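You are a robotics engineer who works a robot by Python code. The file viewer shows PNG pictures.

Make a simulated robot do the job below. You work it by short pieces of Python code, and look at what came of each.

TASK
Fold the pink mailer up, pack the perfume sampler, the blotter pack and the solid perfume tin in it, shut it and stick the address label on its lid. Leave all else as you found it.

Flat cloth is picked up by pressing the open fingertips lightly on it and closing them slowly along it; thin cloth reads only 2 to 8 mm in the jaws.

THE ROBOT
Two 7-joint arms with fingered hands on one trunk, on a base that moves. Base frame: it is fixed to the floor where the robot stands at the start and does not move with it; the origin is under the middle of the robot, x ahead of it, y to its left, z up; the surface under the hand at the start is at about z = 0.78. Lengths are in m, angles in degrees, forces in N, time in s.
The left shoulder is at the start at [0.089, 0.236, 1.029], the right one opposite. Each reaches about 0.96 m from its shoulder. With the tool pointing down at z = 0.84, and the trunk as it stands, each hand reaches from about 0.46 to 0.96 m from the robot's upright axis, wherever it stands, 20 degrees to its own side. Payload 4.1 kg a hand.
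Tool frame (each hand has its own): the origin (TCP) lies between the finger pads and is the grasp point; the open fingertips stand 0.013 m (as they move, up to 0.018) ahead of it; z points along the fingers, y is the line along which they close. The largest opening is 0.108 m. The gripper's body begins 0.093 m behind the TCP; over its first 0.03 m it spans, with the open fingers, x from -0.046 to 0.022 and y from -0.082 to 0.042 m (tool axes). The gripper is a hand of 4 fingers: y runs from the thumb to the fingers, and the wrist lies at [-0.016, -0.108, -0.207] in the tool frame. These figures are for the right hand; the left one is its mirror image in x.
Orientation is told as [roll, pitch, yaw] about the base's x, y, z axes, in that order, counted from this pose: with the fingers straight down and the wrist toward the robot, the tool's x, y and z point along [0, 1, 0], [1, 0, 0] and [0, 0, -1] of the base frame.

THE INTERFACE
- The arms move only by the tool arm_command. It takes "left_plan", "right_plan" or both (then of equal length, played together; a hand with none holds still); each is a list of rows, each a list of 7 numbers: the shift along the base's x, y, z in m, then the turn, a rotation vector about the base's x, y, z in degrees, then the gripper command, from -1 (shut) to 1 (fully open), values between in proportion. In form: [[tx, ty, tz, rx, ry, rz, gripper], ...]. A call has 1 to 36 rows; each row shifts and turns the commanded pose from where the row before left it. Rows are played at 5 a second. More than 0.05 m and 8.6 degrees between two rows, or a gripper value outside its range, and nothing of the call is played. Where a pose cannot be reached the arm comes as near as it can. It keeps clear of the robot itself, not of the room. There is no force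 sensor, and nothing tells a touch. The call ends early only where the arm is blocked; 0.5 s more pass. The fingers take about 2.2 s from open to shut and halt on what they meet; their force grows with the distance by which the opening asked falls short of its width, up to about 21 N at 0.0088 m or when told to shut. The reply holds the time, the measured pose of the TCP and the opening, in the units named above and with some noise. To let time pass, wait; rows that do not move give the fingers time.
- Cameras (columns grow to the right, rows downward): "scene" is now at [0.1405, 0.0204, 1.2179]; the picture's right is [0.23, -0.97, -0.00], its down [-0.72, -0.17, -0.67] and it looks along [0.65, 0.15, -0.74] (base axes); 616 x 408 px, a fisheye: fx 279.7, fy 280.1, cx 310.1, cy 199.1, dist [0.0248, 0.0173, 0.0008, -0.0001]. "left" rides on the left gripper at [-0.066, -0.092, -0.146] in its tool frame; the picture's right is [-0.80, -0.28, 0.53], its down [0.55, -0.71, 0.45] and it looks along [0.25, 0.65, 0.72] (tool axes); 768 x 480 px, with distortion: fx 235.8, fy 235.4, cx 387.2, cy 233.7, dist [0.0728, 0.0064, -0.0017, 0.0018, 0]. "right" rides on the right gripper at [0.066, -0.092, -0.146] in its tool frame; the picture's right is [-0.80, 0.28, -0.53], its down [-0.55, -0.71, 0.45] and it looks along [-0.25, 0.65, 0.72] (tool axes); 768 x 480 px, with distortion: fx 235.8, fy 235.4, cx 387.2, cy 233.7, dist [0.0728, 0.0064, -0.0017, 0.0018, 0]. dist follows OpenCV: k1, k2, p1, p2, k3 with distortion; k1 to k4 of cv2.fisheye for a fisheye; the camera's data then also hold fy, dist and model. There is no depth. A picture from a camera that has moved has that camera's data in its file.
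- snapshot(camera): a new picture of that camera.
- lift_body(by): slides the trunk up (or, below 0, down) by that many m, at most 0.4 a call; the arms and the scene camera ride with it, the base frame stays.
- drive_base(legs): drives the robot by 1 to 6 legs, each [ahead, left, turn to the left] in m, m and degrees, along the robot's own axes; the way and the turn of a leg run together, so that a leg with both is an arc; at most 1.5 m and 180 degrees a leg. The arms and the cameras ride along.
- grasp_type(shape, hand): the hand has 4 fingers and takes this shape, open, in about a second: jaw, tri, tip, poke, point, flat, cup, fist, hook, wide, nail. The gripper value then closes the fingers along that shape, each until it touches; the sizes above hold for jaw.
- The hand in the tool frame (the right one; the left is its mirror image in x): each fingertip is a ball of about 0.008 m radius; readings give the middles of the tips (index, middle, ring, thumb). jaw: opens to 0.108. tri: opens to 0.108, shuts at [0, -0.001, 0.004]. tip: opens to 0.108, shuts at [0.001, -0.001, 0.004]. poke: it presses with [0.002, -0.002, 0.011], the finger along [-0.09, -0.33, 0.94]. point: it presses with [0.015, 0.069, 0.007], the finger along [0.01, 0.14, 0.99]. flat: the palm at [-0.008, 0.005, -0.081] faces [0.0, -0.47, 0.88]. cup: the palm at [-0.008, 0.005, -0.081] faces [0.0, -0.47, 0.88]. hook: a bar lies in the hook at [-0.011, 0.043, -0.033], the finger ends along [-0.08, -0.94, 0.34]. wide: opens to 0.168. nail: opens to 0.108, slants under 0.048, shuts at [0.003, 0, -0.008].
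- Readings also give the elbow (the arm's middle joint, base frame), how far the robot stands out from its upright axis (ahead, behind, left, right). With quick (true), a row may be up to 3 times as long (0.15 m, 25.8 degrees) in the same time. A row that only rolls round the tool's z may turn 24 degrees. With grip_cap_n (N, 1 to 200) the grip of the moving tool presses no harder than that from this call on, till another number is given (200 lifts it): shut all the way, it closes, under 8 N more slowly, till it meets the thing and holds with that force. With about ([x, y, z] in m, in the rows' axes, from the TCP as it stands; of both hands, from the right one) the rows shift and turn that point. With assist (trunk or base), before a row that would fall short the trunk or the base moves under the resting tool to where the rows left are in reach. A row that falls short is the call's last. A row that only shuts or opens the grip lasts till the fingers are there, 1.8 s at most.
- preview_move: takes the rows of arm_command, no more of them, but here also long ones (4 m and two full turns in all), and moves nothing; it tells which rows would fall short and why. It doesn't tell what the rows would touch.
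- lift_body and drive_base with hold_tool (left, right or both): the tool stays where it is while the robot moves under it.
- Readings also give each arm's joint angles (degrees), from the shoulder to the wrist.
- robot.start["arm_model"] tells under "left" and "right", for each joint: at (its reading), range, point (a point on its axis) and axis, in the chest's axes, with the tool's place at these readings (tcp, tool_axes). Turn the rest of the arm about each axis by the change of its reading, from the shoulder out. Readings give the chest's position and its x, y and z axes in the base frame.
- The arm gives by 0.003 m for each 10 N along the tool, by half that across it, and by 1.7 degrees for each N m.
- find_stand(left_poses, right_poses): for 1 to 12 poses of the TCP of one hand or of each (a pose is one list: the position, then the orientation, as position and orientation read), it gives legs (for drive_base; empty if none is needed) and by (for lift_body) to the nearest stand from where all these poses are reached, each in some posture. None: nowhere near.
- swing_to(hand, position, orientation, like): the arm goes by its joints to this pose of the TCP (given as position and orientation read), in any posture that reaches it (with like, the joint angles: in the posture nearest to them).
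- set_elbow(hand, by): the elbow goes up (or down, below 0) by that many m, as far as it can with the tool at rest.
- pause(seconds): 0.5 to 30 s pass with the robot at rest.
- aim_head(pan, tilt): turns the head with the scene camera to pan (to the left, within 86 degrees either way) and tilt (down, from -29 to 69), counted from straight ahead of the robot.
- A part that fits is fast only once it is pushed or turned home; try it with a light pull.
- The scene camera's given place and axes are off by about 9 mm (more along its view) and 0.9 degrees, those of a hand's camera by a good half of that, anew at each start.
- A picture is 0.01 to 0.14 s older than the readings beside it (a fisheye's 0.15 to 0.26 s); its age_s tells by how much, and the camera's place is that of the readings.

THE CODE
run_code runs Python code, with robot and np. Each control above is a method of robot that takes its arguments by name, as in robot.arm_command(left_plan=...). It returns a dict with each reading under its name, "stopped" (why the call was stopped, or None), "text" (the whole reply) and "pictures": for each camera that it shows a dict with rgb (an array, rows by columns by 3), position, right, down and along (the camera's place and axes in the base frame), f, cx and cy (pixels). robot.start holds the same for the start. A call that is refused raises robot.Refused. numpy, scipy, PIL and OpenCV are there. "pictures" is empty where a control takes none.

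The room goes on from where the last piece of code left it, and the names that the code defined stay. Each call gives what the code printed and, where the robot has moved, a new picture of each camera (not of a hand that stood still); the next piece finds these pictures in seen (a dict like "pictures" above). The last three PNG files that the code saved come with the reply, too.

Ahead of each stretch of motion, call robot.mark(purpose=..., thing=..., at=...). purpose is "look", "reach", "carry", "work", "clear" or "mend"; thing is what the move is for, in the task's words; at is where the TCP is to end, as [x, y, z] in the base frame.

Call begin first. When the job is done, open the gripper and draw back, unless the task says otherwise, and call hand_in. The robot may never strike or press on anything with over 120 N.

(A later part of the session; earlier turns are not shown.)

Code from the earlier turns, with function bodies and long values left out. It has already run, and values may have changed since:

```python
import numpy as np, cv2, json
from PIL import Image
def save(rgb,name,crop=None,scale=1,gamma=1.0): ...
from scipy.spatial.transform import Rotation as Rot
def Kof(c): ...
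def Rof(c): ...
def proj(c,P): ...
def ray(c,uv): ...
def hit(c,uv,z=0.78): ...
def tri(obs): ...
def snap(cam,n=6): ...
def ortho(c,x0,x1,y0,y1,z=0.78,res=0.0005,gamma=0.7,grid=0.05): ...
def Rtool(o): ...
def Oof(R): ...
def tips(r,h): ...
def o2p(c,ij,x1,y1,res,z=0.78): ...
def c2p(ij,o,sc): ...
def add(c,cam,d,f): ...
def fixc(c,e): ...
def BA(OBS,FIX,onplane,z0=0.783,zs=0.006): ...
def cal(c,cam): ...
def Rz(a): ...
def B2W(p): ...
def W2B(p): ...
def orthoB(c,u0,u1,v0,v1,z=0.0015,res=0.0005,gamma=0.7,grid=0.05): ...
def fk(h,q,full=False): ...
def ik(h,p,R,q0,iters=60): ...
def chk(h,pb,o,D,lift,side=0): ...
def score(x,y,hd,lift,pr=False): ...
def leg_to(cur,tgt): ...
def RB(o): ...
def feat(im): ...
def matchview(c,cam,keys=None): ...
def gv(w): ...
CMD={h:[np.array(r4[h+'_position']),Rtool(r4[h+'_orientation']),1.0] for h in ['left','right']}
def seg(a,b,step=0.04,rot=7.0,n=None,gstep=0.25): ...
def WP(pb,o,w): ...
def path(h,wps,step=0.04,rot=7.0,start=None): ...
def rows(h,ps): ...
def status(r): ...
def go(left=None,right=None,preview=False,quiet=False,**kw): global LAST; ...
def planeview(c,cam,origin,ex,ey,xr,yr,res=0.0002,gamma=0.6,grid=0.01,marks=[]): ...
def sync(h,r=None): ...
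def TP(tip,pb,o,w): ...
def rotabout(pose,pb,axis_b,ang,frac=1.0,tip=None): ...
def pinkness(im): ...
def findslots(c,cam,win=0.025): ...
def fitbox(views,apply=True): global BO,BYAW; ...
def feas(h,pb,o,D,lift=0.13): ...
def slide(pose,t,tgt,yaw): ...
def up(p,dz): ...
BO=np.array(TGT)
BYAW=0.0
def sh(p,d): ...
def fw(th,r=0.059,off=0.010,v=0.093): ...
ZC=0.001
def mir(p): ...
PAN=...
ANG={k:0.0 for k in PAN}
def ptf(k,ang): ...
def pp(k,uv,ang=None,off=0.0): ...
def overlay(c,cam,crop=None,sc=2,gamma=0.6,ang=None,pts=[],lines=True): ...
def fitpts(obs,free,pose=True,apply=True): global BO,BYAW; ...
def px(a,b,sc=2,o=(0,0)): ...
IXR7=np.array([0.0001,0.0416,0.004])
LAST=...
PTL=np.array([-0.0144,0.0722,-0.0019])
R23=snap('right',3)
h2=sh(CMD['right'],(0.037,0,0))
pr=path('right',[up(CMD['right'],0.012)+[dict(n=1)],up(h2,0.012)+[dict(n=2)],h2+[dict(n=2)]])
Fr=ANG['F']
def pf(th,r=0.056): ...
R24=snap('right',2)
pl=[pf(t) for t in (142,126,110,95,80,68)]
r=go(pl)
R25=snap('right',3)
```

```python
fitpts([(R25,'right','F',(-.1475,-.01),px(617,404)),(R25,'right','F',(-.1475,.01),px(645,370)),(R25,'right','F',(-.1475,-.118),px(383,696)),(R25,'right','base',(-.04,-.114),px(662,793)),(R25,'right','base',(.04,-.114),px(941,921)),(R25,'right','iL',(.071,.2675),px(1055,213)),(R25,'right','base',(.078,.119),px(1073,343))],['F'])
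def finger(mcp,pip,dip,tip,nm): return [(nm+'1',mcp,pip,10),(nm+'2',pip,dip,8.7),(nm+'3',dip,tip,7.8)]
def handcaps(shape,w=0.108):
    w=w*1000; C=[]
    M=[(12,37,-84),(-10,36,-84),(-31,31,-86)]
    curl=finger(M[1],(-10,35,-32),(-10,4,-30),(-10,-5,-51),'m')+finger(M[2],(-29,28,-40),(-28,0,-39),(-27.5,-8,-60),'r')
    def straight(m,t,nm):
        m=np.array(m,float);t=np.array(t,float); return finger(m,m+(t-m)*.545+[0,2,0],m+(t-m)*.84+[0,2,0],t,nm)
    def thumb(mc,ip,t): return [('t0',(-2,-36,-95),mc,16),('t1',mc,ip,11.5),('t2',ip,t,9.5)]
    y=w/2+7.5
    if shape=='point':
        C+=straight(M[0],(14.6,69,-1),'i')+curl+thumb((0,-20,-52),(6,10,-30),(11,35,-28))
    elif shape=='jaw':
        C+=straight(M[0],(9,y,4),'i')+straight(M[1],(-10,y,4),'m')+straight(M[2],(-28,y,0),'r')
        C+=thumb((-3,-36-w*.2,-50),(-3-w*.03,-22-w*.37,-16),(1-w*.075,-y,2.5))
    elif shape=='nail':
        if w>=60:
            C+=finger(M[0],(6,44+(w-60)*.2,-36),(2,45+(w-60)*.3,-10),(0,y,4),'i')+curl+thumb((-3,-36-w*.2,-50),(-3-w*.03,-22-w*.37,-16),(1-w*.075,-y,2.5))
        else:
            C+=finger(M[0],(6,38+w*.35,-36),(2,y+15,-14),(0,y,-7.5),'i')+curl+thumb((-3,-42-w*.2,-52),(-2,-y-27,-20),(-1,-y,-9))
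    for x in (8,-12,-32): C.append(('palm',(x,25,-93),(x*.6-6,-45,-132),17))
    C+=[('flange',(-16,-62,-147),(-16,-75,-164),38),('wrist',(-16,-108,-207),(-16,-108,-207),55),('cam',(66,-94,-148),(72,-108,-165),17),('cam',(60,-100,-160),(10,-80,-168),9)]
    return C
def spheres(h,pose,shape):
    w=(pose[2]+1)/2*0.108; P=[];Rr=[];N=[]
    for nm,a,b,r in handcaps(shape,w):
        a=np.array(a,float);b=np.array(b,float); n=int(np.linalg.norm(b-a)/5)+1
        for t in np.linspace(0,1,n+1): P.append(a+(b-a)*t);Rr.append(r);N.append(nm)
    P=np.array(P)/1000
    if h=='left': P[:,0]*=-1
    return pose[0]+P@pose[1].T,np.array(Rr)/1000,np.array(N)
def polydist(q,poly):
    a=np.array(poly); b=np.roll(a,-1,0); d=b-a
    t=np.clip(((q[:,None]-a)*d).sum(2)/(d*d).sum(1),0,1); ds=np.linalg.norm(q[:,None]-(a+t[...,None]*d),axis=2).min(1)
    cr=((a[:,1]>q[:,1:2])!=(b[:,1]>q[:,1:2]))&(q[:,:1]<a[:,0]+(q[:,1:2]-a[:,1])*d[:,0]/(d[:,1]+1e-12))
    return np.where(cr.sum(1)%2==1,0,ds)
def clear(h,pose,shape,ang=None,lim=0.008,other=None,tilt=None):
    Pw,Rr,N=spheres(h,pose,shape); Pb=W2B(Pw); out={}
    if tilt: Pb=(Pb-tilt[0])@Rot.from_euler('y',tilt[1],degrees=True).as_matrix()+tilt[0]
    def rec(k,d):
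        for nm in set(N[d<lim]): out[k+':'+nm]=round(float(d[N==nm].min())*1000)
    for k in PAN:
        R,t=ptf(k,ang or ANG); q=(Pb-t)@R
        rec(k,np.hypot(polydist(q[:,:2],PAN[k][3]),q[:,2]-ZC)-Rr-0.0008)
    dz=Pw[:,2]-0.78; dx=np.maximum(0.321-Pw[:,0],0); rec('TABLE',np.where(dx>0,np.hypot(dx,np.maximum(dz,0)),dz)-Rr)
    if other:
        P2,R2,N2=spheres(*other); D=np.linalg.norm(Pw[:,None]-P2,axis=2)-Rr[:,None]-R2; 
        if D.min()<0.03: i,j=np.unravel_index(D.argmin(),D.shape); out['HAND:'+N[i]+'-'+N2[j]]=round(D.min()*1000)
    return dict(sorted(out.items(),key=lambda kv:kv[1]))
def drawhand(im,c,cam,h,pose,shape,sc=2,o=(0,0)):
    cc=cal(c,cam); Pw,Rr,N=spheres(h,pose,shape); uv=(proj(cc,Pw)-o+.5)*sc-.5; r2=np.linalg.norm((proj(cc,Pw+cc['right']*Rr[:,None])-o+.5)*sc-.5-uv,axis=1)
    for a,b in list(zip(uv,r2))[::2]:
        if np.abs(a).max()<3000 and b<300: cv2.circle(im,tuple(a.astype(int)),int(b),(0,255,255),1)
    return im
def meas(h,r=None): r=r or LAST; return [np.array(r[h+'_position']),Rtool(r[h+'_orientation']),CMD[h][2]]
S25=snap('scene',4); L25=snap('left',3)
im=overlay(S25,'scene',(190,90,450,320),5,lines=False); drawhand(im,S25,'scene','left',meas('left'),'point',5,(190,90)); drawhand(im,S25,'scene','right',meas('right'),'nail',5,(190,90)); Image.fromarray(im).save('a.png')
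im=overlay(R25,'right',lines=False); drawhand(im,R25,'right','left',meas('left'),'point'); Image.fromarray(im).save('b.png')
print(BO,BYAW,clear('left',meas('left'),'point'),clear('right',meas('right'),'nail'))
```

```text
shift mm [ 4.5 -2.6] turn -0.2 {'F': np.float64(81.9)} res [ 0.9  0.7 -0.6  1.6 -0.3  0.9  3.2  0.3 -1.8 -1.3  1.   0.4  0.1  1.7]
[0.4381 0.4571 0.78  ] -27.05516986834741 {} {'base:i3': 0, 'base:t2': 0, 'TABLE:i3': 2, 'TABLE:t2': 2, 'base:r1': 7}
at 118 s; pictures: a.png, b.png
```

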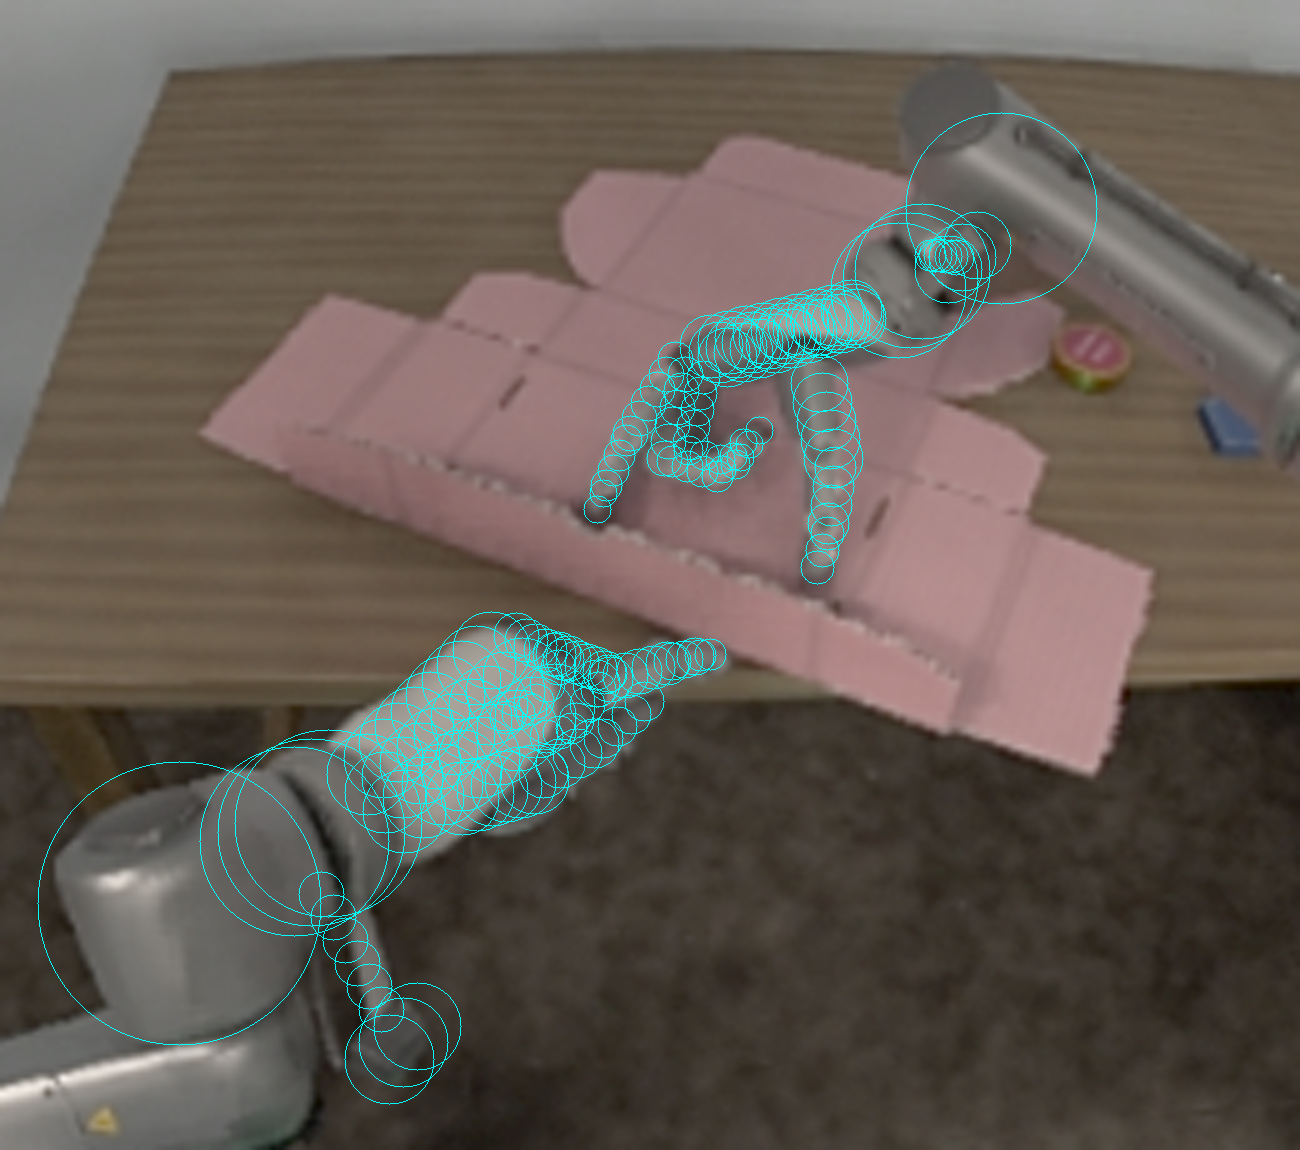

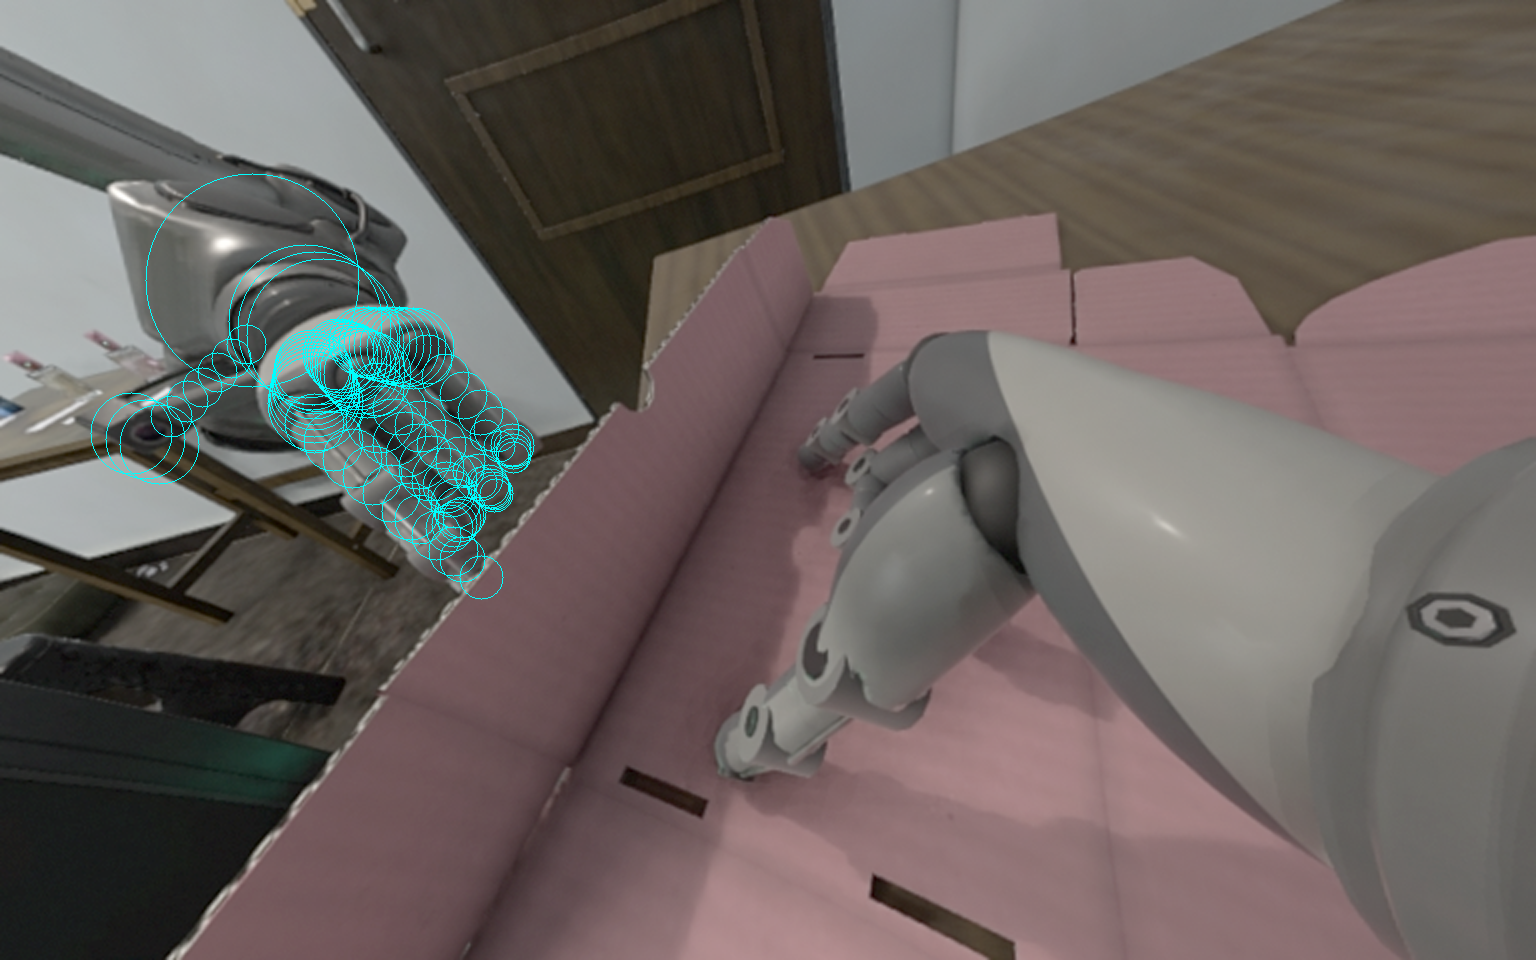

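```python
_hc=handcaps
def handcaps(shape,w=0.108):
    C=_hc(shape,w)
    if shape=='point':
        C=[c for c in C if c[0][0] not in 'it']+finger((13,37,-84),(16,59,-41),(16,67,-15),(14.6,68,-1),'i')+[('t0',(0,-36,-95),(4,-22,-54),16),('t1',(4,-22,-54),(10,9,-33),11.5),('t2',(10,9,-33),(11,35,-28),9.5)]
    return [c if c[0]!='wrist' else ('wrist',c[1],c[2],65) for c in C]
PTL=np.array([-0.0147,0.068,-0.0006]); THR7=np.array([-0.0058,-0.043,0.002])
SH={'left':'point','right':'nail'}
def checkpath(pl=None,pr=None,angs=None,lim=0.006,skip=()):
    n=max(len(pl or []),len(pr or []))
    for i in range(n):
        a=pl[min(i,len(pl)-1)] if pl else CMD['left']; b=pr[min(i,len(pr)-1)] if pr else CMD['right']
        an=None
        if angs: an=dict(ANG); an.update(angs[min(i,len(angs)-1)])
        o1=clear('left',a,SH['left'],an,lim,other=('right',b,SH['right'])); o2=clear('right',b,SH['right'],an,lim)
        o1={k:v for k,v in o1.items() if k not in skip}; o2={k:v for k,v in o2.items() if k not in skip}
        if o1 or o2: print(i,'L',o1,'R',o2)
dl=TP(PTL,(0.086,0.235,0.0062),(0,-8,-12),0.108)
dr=TP(THR7,(-0.063,-0.02,0.02),(10,0,88),0.07)
pl=path('left',[TP(PTL,(-0.14,-0.02,0.11),(0,-30,-18),0.108),TP(PTL,(-0.06,0.12,0.15),(0,-18,-15),0.108),TP(PTL,(0.06,0.22,0.09),(0,-8,-12),0.108),up(dl,0.02),dl+[dict(n=3)]],step=0.045)
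pr=path('right',[up(CMD['right'],0.02)+[dict(n=2)]])+[up(CMD['right'],0.02)]*3
pr+=path('right',[sh(dr,(0.025,0,0.005))+[dict(n=8)],dr+[dict(n=3)]],start=pr[-1])
checkpath(pl,pr); print(len(pl),len(pr))
TGT=(0.3525,0.49,0.78)
n=max(len(pl),len(pr)); pl+=[pl[-1]]*(n-len(pl)); pr+=[pr[-1]]*(n-len(pr))
ts=[0.02,0.06,0.12,0.19,0.27,0.35,0.43,0.51,0.59,0.66,0.7]
pl+=[slide(dl,t,TGT,0) for t in ts]; pr+=[slide(dr,t,TGT,0) for t in ts]
r=go(pl,pr,preview=True)
```

```text
0 L {} R {'base:t2': 3, 'TABLE:t2': 5, 'base:i3': 6}
14 L {'TABLE:i3': 5} R {}
15 L {'TABLE:i3': -1} R {'F:i3': 4, 'F:t2': 4}
16 16
27 rows; every row is in reach
left fingertips at the last pose, as now bent (base frame): [[0.494, 0.701, 0.784], [0.426, 0.754, 0.835], [0.429, 0.77, 0.841], [0.461, 0.718, 0.809]]
right fingertips at the last pose, as now bent (base frame): [[0.325, 0.577, 0.8], [0.334, 0.509, 0.852], [0.351, 0.503, 0.857], [0.313, 0.455, 0.802]]
at 121 s; pictures: scene
```

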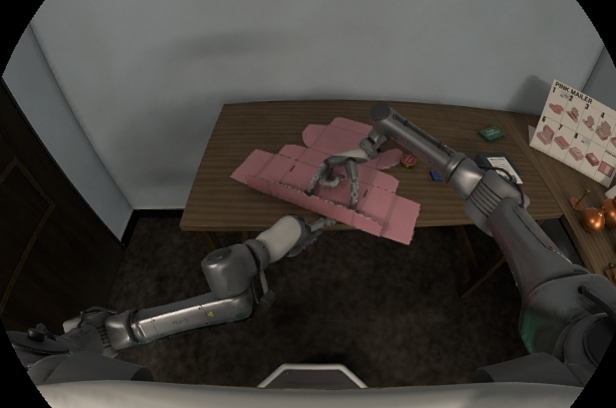

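```python
robot.mark(purpose="carry",thing="pink mailer",at=pr[-1][0].tolist())
r=go(pl,pr,quiet=True)
BO=BO+(np.array(TGT)-BO)*0.7; BYAW*=0.3
R26=snap('right',3);L26=snap('left',3);S26=snap('scene',4)
fitbox([(R26,'right'),(L26,'left')]); status(r)
Image.fromarray(overlay(S26,'scene',(180,100,460,280),5)).save('a.png'); Image.fromarray(overlay(L26,'left')).save('b.png')
```

```text
[(1, [0.043, 0.1048]), (3, [-0.0378, 0.1068])]
shift [-0.0002 -0.0082] turn -1.42 res 0.0004
BO [0.3768 0.4721 0.78  ] BYAW -9.539449637155014
left B [ 0.0163  0.273  -0.0043] o [ -0.5  -7.9 -10.4] err mm [-0.5  1.  -0.4] deg 0.5 w 0.1036 
    idx [0.0788 0.2463 0.0056] th [0.0437 0.2567 0.0285] tool [-0.015, 0.0671, -0.0006] [-0.0113, 0.0341, -0.0283] q [ 39  63 -64 112  24 -44  59]
right B [-0.0674  0.0338  0.0231] o [10.   0.4 89.9] err mm [0.  4.2 0.1] deg 0.7 w 0.0696 
    idx [-0.0673  0.0767  0.0191] th [-0.0641 -0.0096  0.0206] tool [-0.0007, 0.0429, 0.0036] [-0.0037, -0.0434, 0.0022] q [ 58  37 -65 110  78 -57  -1]
at 126 s; pictures: scene, right, left, a.png, b.png
```

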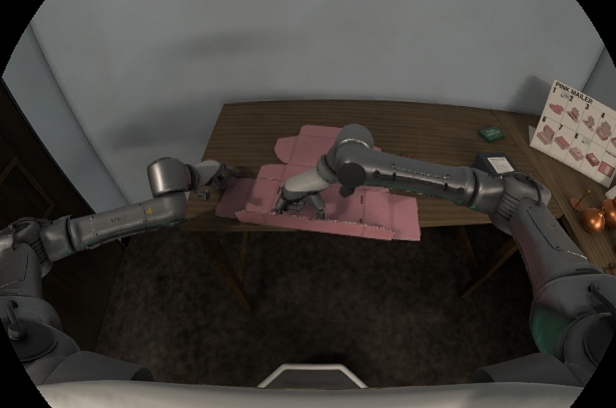

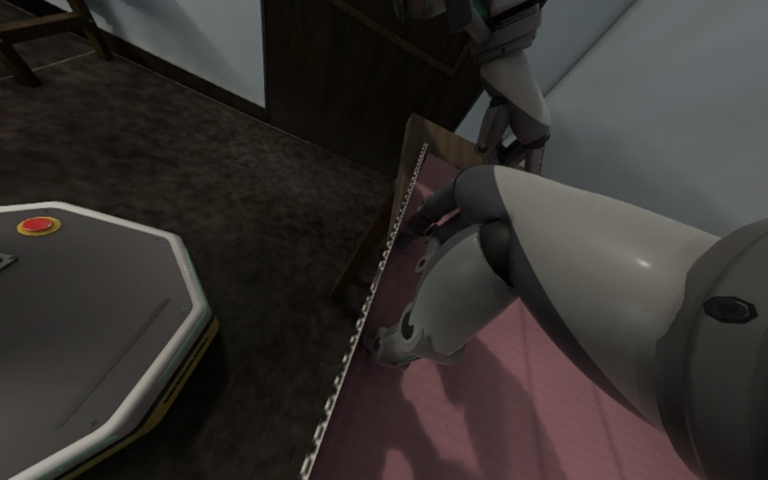

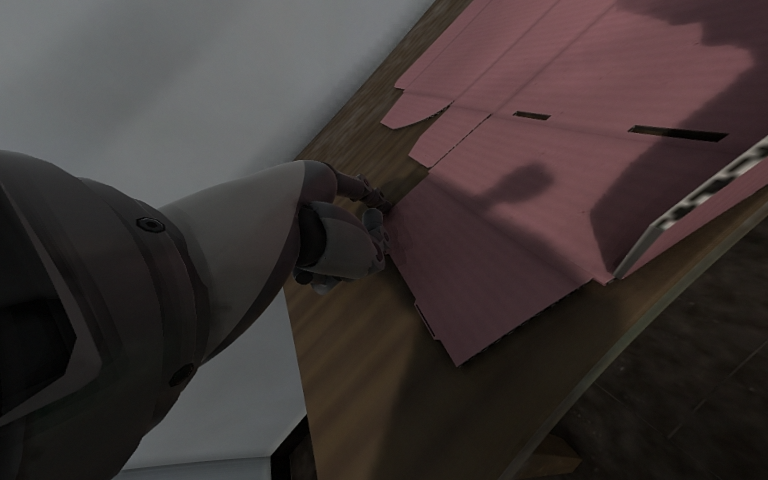

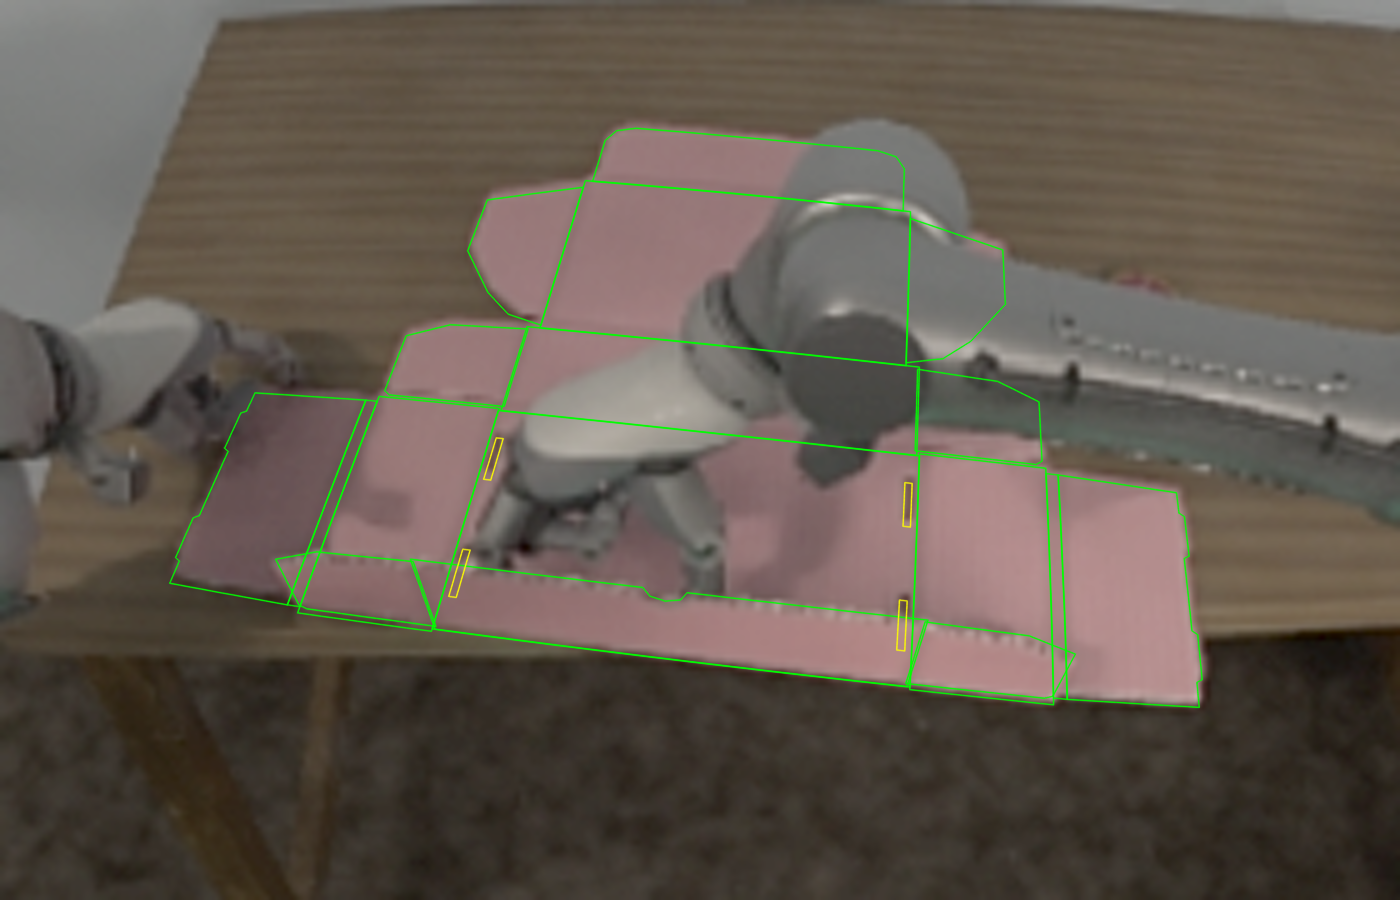

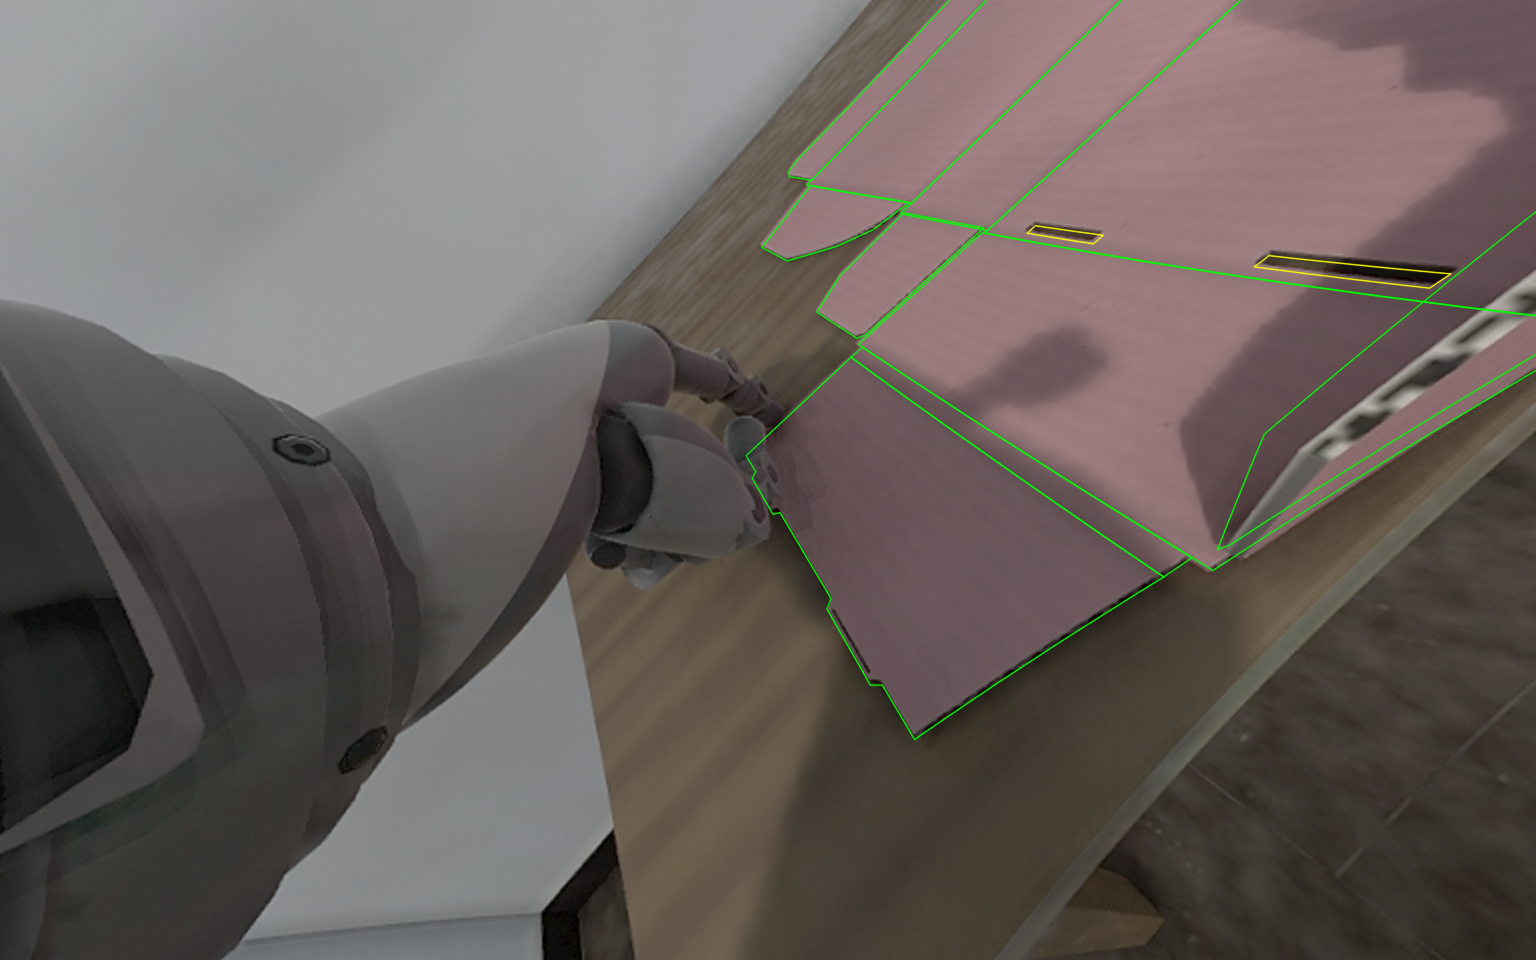

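```python
TGT=(0.3525,0.478,0.78)
dl=CMD['left']; dr=CMD['right']
ts=[0.08,0.25,0.45,0.65,0.85,1.0]
pl=[slide(dl,t,TGT,0) for t in ts]; pr=[slide(dr,t,TGT,0) for t in ts]
robot.mark(purpose="carry",thing="pink mailer",at=pr[-1][0].tolist())
r=go(pl,pr,quiet=True)
BO=np.array(TGT); BYAW=0.0
R27=snap('right',3);L27=snap('left',3);S27=snap('scene',4)
fitbox([(R27,'right'),(L27,'left')]); status(r)
Image.fromarray(overlay(S27,'scene',(180,100,460,280),5)).save('a.png')
def ikc(h,pose,r=None,q0=None,dx=0,dz=0):
    r=r or LAST; A=np.array(r['chest axes']).T; c=np.array(r['chest position'])+[dx,0,dz]
    A=Rz(r['robot x, y, heading'][2])
    q,e,pts=ik(h,A.T@(pose[0]-c),A.T@pose[1],q0 if q0 is not None else r[h+'_joint angles'],50)
    return q.round(0),round(e*1000,1)
print(ikc('left',meas('left')),LAST['left_joint angles'],LAST['chest position'])
for nm,p,o in [('flap',(0.215,0.145,0.028),(0,-33,-65)),('flap',(0.215,0.145,0.028),(0,-33,-80)),('mid',(0.17,0.14,0.11),(0,-45,-85)),('up',(0.07,0.14,0.15),(0,-40,-100)),('wall',(0.09,0.06,0.06),(0,-35,-105)),('wall2',(0.08,0.06,0.045),(0,-25,-90))]:
    print(nm,ikc('left',TP(PTL,p,o,0.108)),ikc('left',TP(PTL,p,o,0.108),dz=-0.08),ikc('left',TP(PTL,p,o,0.108),dx=0.05))
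for o in [(-60,0,90),(-45,0,90),(0,-40,40)]: print(o,ikc('right',WP((-0.035,0.06,0.035),o,0.108)))
```

```text
[(1, [0.0418, 0.1081]), (3, [-0.0386, 0.1073])]
shift [ 0.0028 -0.0063] turn 0.59 res 0.0002
BO [0.3553 0.4717 0.78  ] BYAW 0.5921635930939032
left B [ 0.0169  0.2789 -0.0032] o [ -0.5  -8.1 -11.1] err mm [0.1 0.7 0.7] deg 0.5 w 0.0 
    idx [0.0792 0.2524 0.0049] th [0.044  0.2623 0.0297] tool [-0.014, 0.0667, 0.0014] [-0.0113, 0.0341, -0.0283] q [ 29  66 -60 124  13 -56  72]
right B [-0.0691  0.0418  0.024 ] o [ 9.8  0.1 89.3] err mm [0.7 5.1 1. ] deg 0.5 w 0.0696 
    idx [-0.0685  0.0847  0.0203] th [-0.0664 -0.0016  0.0213] tool [-0.0007, 0.0429, 0.0036] [-0.0037, -0.0434, 0.0022] q [ 58  38 -66 113  84 -58 -10]
(array([ 28.,  65., -59., 124.,  13., -55.,  71.]), np.float64(0.0)) [29.0, 66.2, -60.2, 124.3, 12.6, -55.5, 72.3] [-0.206, 0.4959, 1.1506]
flap (array([ 58.,  46., -92.,  54.,  16.,  42.,  56.]), np.float64(0.0)) (array([ 66.,  54., -96.,  67.,  20.,  37.,  59.]), np.float64(0.0)) (array([ 54.,  54., -88.,  71.,  16.,  33.,  52.]), np.float64(0.0))
flap (array([  68.,   28., -145.,   23.,   65.,   80.,   52.]), np.float64(74.2)) (array([  67.,   38., -100.,   30.,   11.,   71.,   66.]), np.float64(0.0)) (array([ 59.,  43., -95.,  43.,   8.,  62.,  58.]), np.float64(0.0))
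mid (array([ 61.,  38., -91.,  33.,  13.,  77.,  59.]), np.float64(0.0)) (array([ 66.,  48., -91.,  49.,  12.,  70.,  63.]), np.float64(0.0)) (array([ 57.,  50., -86.,  58.,   9.,  65.,  57.]), np.float64(0.0))
up (array([ 65.,  52., -93.,  59.,   3.,  75.,  60.]), np.float64(0.0)) (array([ 72.,  58., -94.,  66.,   4.,  74.,  66.]), np.float64(0.0)) (array([ 63.,  60., -92.,  74.,   1.,  67.,  59.]), np.float64(0.0))
wall (array([ 65.,  32., -99.,  33.,   2.,  82.,  58.]), np.float64(0.0)) (array([ 71.,  41., -98.,  48.,   2.,  76.,  63.]), np.float64(0.0)) (array([ 64.,  43., -97.,  57.,  -1.,  69.,  57.]), np.float64(0.0))
wall2 (array([  69.,   49., -104.,   71.,    5.,   45.,   60.]), np.float64(0.0)) (array([  78.,   55., -107.,   79.,    6.,   44.,   65.]), np.float64(0.0)) (array([  69.,   55., -106.,   85.,    6.,   37.,   56.]), np.float64(0.0))
(-60, 0, 90) (array([ 34.,  32., -76., 121., -16., -53.,  -6.]), np.float64(0.0))
(-45, 0, 90) (array([ 42.,  34., -75., 125.,   5., -57.,  -3.]), np.float64(0.0))
(0, -40, 40) (array([ 11.,  21., -50., 119., -10., -36.,  31.]), np.float64(0.0))
at 128 s; pictures: scene, right, left, a.png
```

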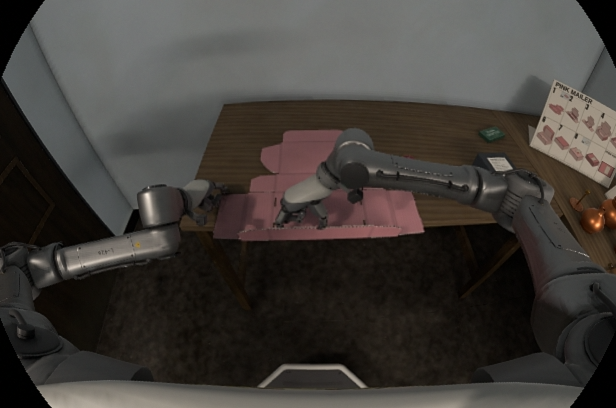

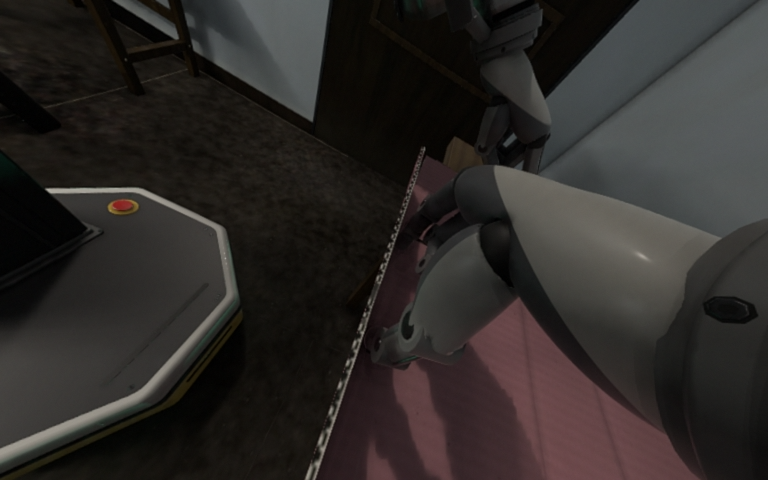

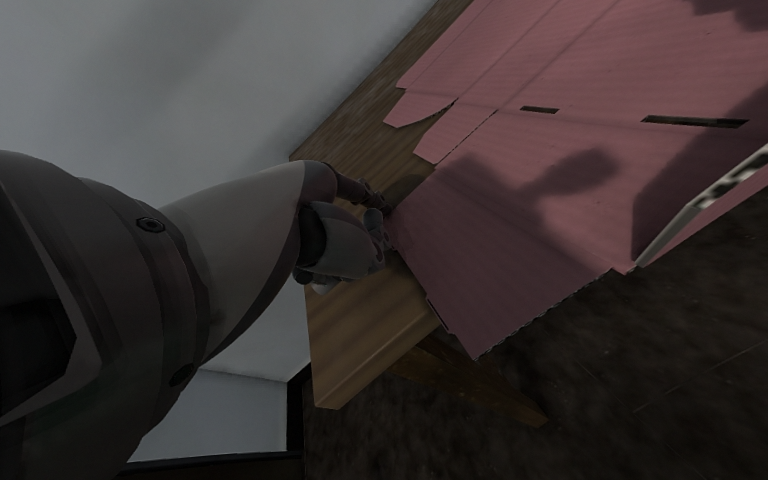

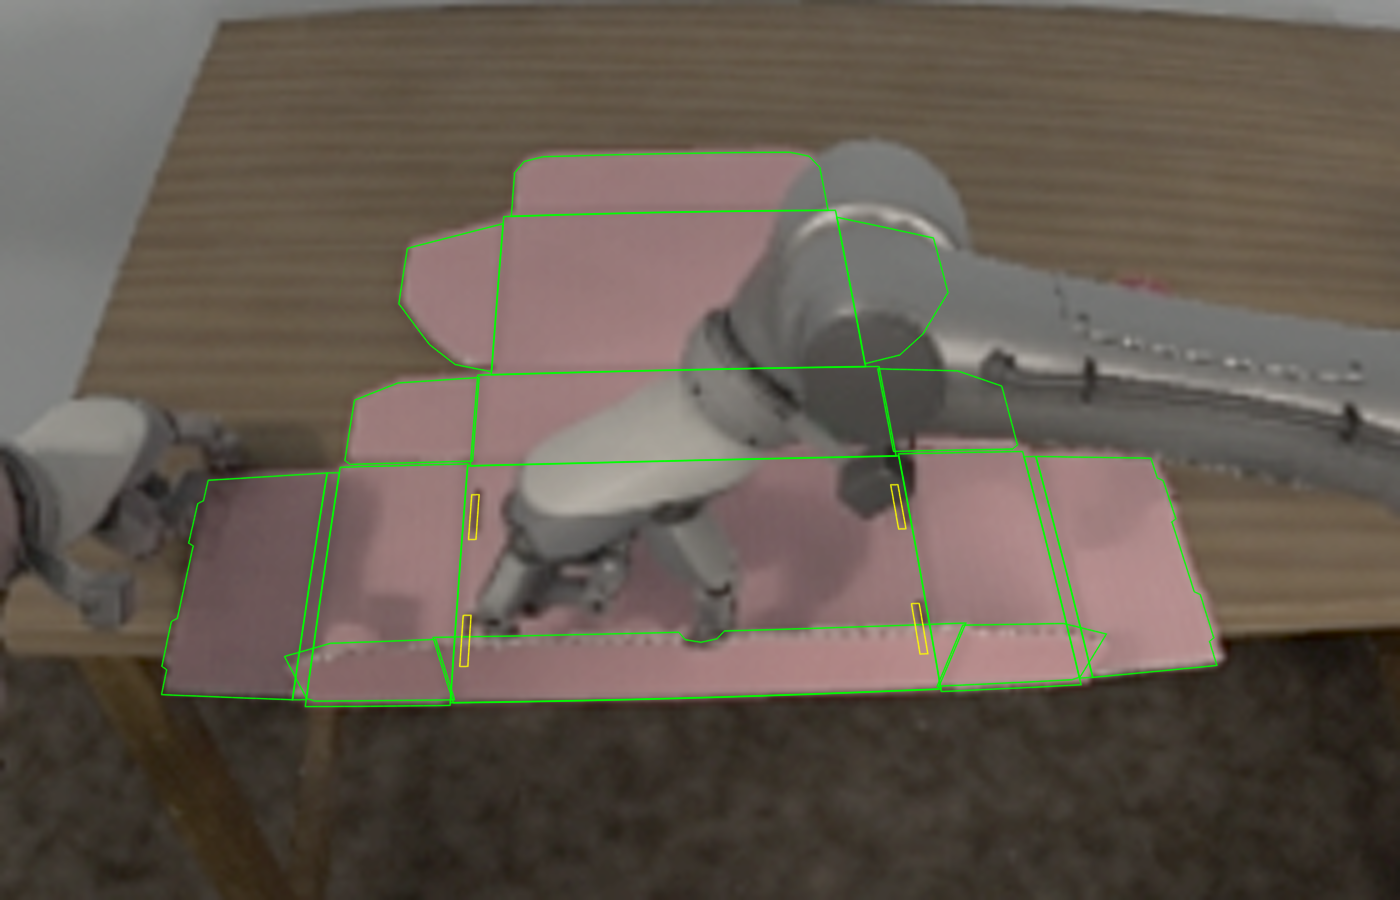

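```python
UE=0.321-BO[0]; print('edge u',UE)
def ee(th): return th if th<36 else 28+0.22*th
def lidtip(th,uv,pan,dl,df):
    an=dict(ANG); an.update(K=th,lid=dl,fL=df)
    return pp(pan,uv,an,-0.0088)[0],dict(K=th,lid=dl,fL=df)
tl=(np.array([UE,0,0]),-20); an=dict(ANG); an.update(K=-7,lid=-3,fL=-1)
for p in [(0.215,0.21,0.03),(0.215,0.17,0.028),(0.215,0.145,0.028)]:
    print(p,clear('left',TP(PTL,p,(0,-33,-70),0.108),'point',an,0.012,tilt=tl))
HOLD=TP(IXR7,(-0.005,0.085,0.006),(-22,1.5,88),0.07)
print(clear('right',HOLD,'nail',None,0.015))
seq=[]
for th,yaw,pit in [(15,-70,-38),(25,-72,-42),(35,-76,-45),(45,-82,-45),(55,-88,-45),(65,-95,-42),(75,-100,-40)]:
    p,a=lidtip(th,(0.2265,0.135),'fL',0.55*ee(th),0.35*ee(th)); seq.append((p,(0,pit,yaw),a))
for th,uv,pan,fl,ff,o in [(78,(0.215,0.105),'lid',0.5,0,(0,-38,-104)),(80,(0.185,0.085),'lid',0.36,0,(0,-38,-106)),(82,(0.155,0.075),'lid',0.1,0,(0,-36,-106)),(85,(0.137,0.07),'K',0,0,(0,-35,-105)),(95,(0.137,0.07),'K',0,0,(0,-33,-100)),(105,(0.137,0.07),'K',0,0,(0,-30,-95))]:
    p,a=lidtip(th,uv,pan,fl*ee(th),ff); seq.append((p,o,a))
q=[50,50,-50,70,110,-50,-40]
for p,o,a in seq:
    an=dict(ANG); an.update(a); ps=TP(PTL,p,o,0.108); q,e=ikc('left',ps,q0=q,dz=-0.08)
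    print(a['K'],p,q,e,clear('left',ps,'point',an,0.005,other=('right',HOLD,'nail')),{k:v for k,v in clear('right',HOLD,'nail',an,0.02).items() if k[:4] not in('base','TABL')})
```

```text
edge u -0.03425109549749533
(0.215, 0.21, 0.03) {'TABLE:t0': 10, 'TABLE:m2': 11}
(0.215, 0.17, 0.028) {'TABLE:t0': 8, 'TABLE:m2': 9, 'TABLE:m3': 10, 'TABLE:t1': 12}
(0.215, 0.145, 0.028) {'fL:i1': -3, 'fL:i2': -1, 'TABLE:t0': 8, 'TABLE:m2': 9, 'TABLE:m3': 10, 'TABLE:t1': 12}
{'base:i3': -4, 'TABLE:i3': -2, 'base:t2': 0, 'TABLE:t2': 2, 'base:i2': 8, 'TABLE:i2': 9}
15 [0.2202 0.1357 0.0446] [ 45.  33. -14.  65. 105. -64. -66.] 0.0 {'fL:i3': -7, 'fL:i2': -7, 'fL:t2': -1} {}
25 [0.2055 0.136  0.0766] [ 43.  30.  -5.  69. 102. -70. -64.] 0.0 {'fL:i2': -9, 'fL:i3': -8, 'fL:i1': 1, 'fL:t2': 2} {}
35 [0.1835 0.1363 0.1039] [ 42.  29.  -1.  71. 104. -75. -63.] 0.0 {'fL:i2': -9, 'fL:i3': -6, 'fL:i1': -6} {}
45 [0.1616 0.1364 0.1221] [ 44.  31.  -1.  70. 107. -81. -64.] 0.0 {'fL:i1': -8, 'fL:i2': -7, 'fL:i3': -4} {}
55 [0.1373 0.1364 0.1356] [ 46.  32.  -3.  69. 112. -85. -64.] 0.0 {'fL:i2': -2, 'fL:i3': -1, 'fL:i1': -1} {}
65 [0.111  0.1364 0.1442] [ 48.  35.  -8.  69. 117. -90. -65.] 0.0 {'fL:i3': 0, 'fL:i2': 1} {}
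75 [0.0836 0.1364 0.1478] [ 49.  38. -11.  71. 120. -92. -65.] 0.0 {'fL:i3': 0, 'fL:i2': 4} {}
78 [0.0875 0.105  0.1384] [ 53.  35. -16.  66. 120. -93. -68.] 0.0 {'lid:i3': 0, 'fL:i3': 1, 'fL:i2': 2, 'lid:i2': 3} {}
80 [0.0934 0.085  0.1092] [ 55.  32. -19.  59. 119. -94. -73.] 0.0 {'lid:i3': 0, 'lid:i2': 2} {}
82 [0.0956 0.075  0.0783] [ 55.  30. -21.  57. 117. -93. -76.] 0.0 {'lid:i3': 0, 'lid:i2': 0, 'K:i3': 3, 'lid:i1': 4, 'fL:i1': 4} {}
85 [0.0905 0.07   0.0605] [ 53.  30. -22.  60. 115. -91. -75.] 0.0 {'K:i2': -1, 'lid:i2': -1, 'K:i3': 0, 'lid:i3': 0, 'lid:i1': 2, 'fL:i1': 5} {}
95 [0.08  0.07  0.062] [ 47.  33. -21.  74. 113. -84. -67.] 0.0 {'K:i3': 0, 'K:i2': 1, 'lid:i3': 1, 'lid:i2': 1, 'lid:i1': 4} {}
105 [0.0693 0.07   0.0617] [ 43.  37. -21.  85. 109. -78. -59.] 0.0 {'K:i3': 0, 'K:i2': 2, 'lid:i3': 2, 'lid:i2': 2} {}
at 128 s; pictures: none, as the robot has not moved
```

```python
pl=path('left',[TP(PTL,(0.095,0.25,0.03),(0,-8,-16),0.108)+[dict(n=1)],TP(PTL,(0.20,0.225,0.045),(0,-12,-66),0.108)])
pr=path('right',[TP(IXR7,(-0.061,0.08,0.02),(8,1,89),0.07)+[dict(n=3)]])
robot.mark(purpose="reach",thing="lid of the pink mailer",at=pl[-1][0].tolist())
r=go(pl,pr,quiet=True)
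r=robot.lift_body(by=-0.08,hold_tool='both'); LAST=r; status(r)
pl=path('left',[TP(PTL,(0.212,0.215,0.03),(0,-32,-70),0.108)])
pr=path('right',[TP(IXR7,(-0.061,0.08,0.012),(8,1,89),0.07)+[dict(n=2)],TP(IXR7,(-0.0635,0.08,0.001),(4,1,89),0.07)+[dict(n=6)]])
robot.mark(purpose="work",thing="lid of the pink mailer",at=pr[-1][0].tolist())
r=go(pl,pr)
L28=snap('left',3);S28=snap('scene',4)
```

```text
left B [0.1857 0.2906 0.0295] o [  0.1 -11.8 -65.9] err mm [-0.8 -1.  -0.8] deg 0.3 w 0.1039 
    idx [0.1987 0.2245 0.0432] th [0.1866 0.2608 0.0642] tool [-0.0151, 0.0671, 0.0] [-0.0113, 0.0341, -0.0283] q [ 67  62 -67  78 124 -48 -51]
right B [-0.0604  0.0425  0.0259] o [ 8.3  1.3 89.7] err mm [0.7 4.1 1.2] deg 0.8 w 0.0696 
    idx [-0.06    0.0854  0.0213] th [-0.0573 -0.0009  0.0242] tool [-0.0007, 0.0429, 0.0036] [-0.0037, -0.0434, 0.0022] q [ 65  40 -62 116  89 -63  -6]
left B [ 0.2052  0.2743 -0.0071] o [  0.1 -31.6 -69.9] err mm [-1.   0.4 -0.6] deg 0.4 w 0.1039 
    idx [0.2107 0.2154 0.028 ] th [0.1994 0.2571 0.0349] tool [-0.0151, 0.0671, 0.0] [-0.0113, 0.0341, -0.0283] q [ 55  52 -47  59 138 -57 -78]
right B [-0.0627  0.0425  0.0087] o [ 4.2  1.  89.4] err mm [1.1 4.  3. ] deg 0.5 w 0.0695 
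    idx [-0.0618  0.0853  0.0043] th [-0.0596 -0.001   0.007 ] tool [-0.0007, 0.0429, 0.0036] [-0.0037, -0.0434, 0.0022] q [ 63  41 -64 119  82 -61  -4]
at 135 s; pictures: scene, right, left
```

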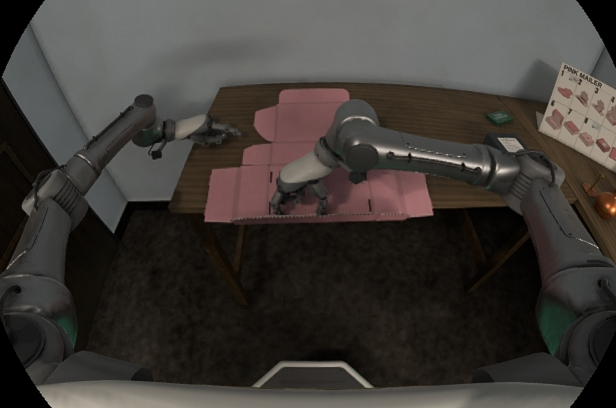

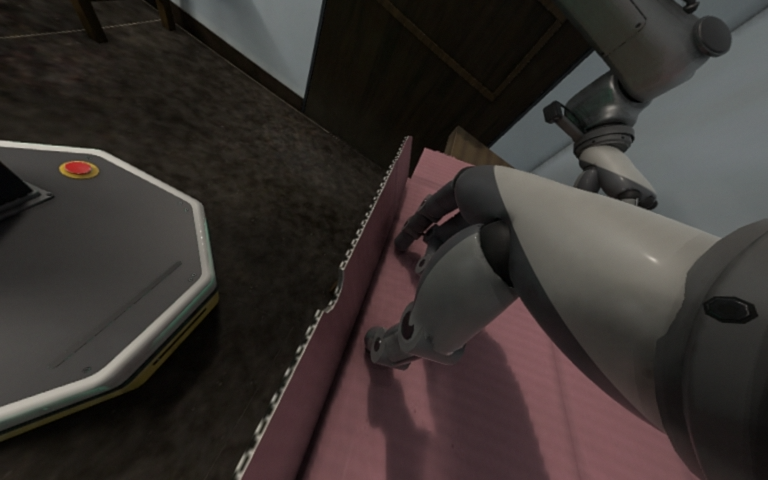

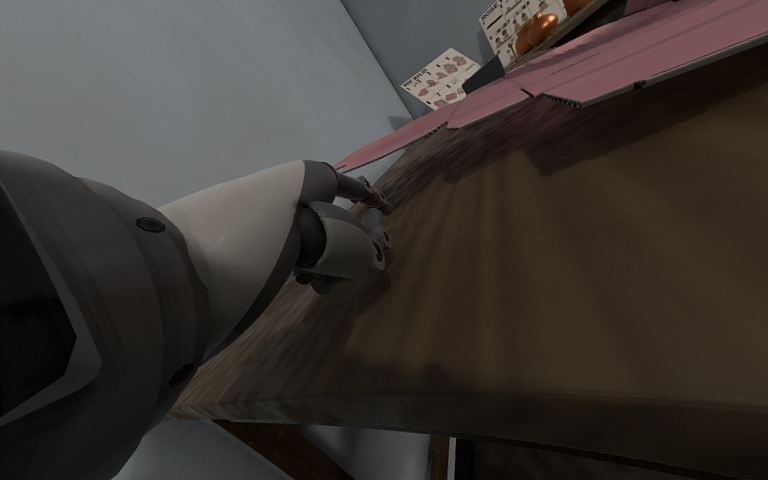

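```python
Image.fromarray(planeview(L28,'left',(0,0.1715,0),(1,0,0),(0,0,1),(0.05,0.33),(-0.01,0.13),res=0.00025)).save('a.png')
```

```text
at 135 s; pictures: a.png
```

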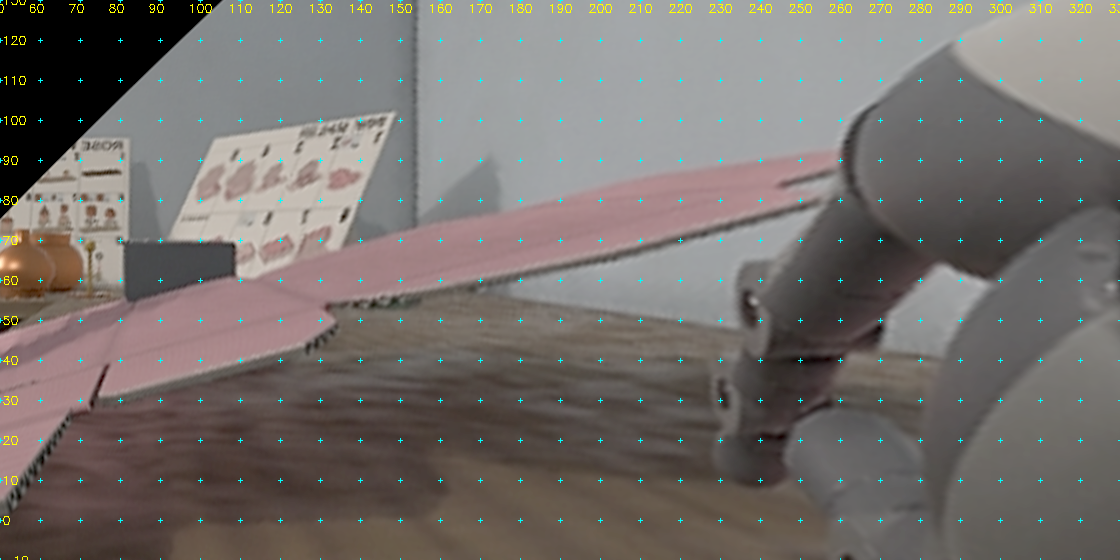

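```python
pl=path('left',[TP(PTL,(0.222,0.148,0.030),(0,-33,-70),0.108)+[dict(n=4)],TP(PTL,(0.225,0.136,0.058),(0,-43,-71),0.108)+[dict(n=3)]])
HOLD=TP(IXR7,(-0.005,0.085,0.0055),(-22,-0.5,88),0.07)
pr=[CMD['right']]*7+path('right',[TP(IXR7,(-0.042,0.082,0.0095),(-4,0.5,89),0.07)+[dict(n=3)],TP(IXR7,(-0.02,0.085,0.0125),(-14,0,88),0.07)+[dict(n=2)],TP(IXR7,(-0.005,0.085,0.0115),(-22,-0.5,88),0.07)+[dict(n=2)],HOLD+[dict(n=2)]])
r=go(pl,pr,preview=True)
if 'would fall short' not in r['text']:
    robot.mark(purpose="work",thing="lid of the pink mailer",at=pl[-1][0].tolist())
    r=go(pl,pr)
    R29=snap('right',3);L29=snap('left',3);S29=snap('scene',4)
    ANG.update(K=20,lid=8,fL=3)
    Image.fromarray(overlay(S29,'scene',(180,60,460,250),5)).save('a.png'); Image.fromarray(overlay(L29,'left')).save('b.png')
```

```text
16 rows; every row is in reach
left fingertips at the last pose, as now bent (base frame): [[0.577, 0.61, 0.836], [0.569, 0.71, 0.83], [0.582, 0.721, 0.834], [0.566, 0.653, 0.835]]
right fingertips at the last pose, as now bent (base frame): [[0.349, 0.562, 0.787], [0.338, 0.515, 0.841], [0.35, 0.511, 0.855], [0.351, 0.476, 0.789]]
left B [0.2228 0.1882 0.0115] o [  0.  -42.6 -71. ] err mm [-0.   0.8  0.3] deg 0.4 w 0.0 
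    idx [0.2246 0.1366 0.0569] th [0.2141 0.1789 0.0554] tool [-0.0151, 0.0671, 0.0] [-0.0113, 0.0341, -0.0283] q [ 54  44 -42  58 141 -54 -82]
right B [-0.0074  0.0483  0.0141] o [-21.9  -1.   88.4] err mm [0.5 4.9 5.2] deg 0.7 w 0.0699 
    idx [-0.0037  0.0907  0.0124] th [-0.0043  0.0048  0.0127] tool [-0.0014, 0.0425, 0.0032] [-0.0037, -0.0434, 0.0022] q [ 59  40 -67 124  48 -58  -1]
at 139 s; pictures: scene, right, left, a.png, b.png
```

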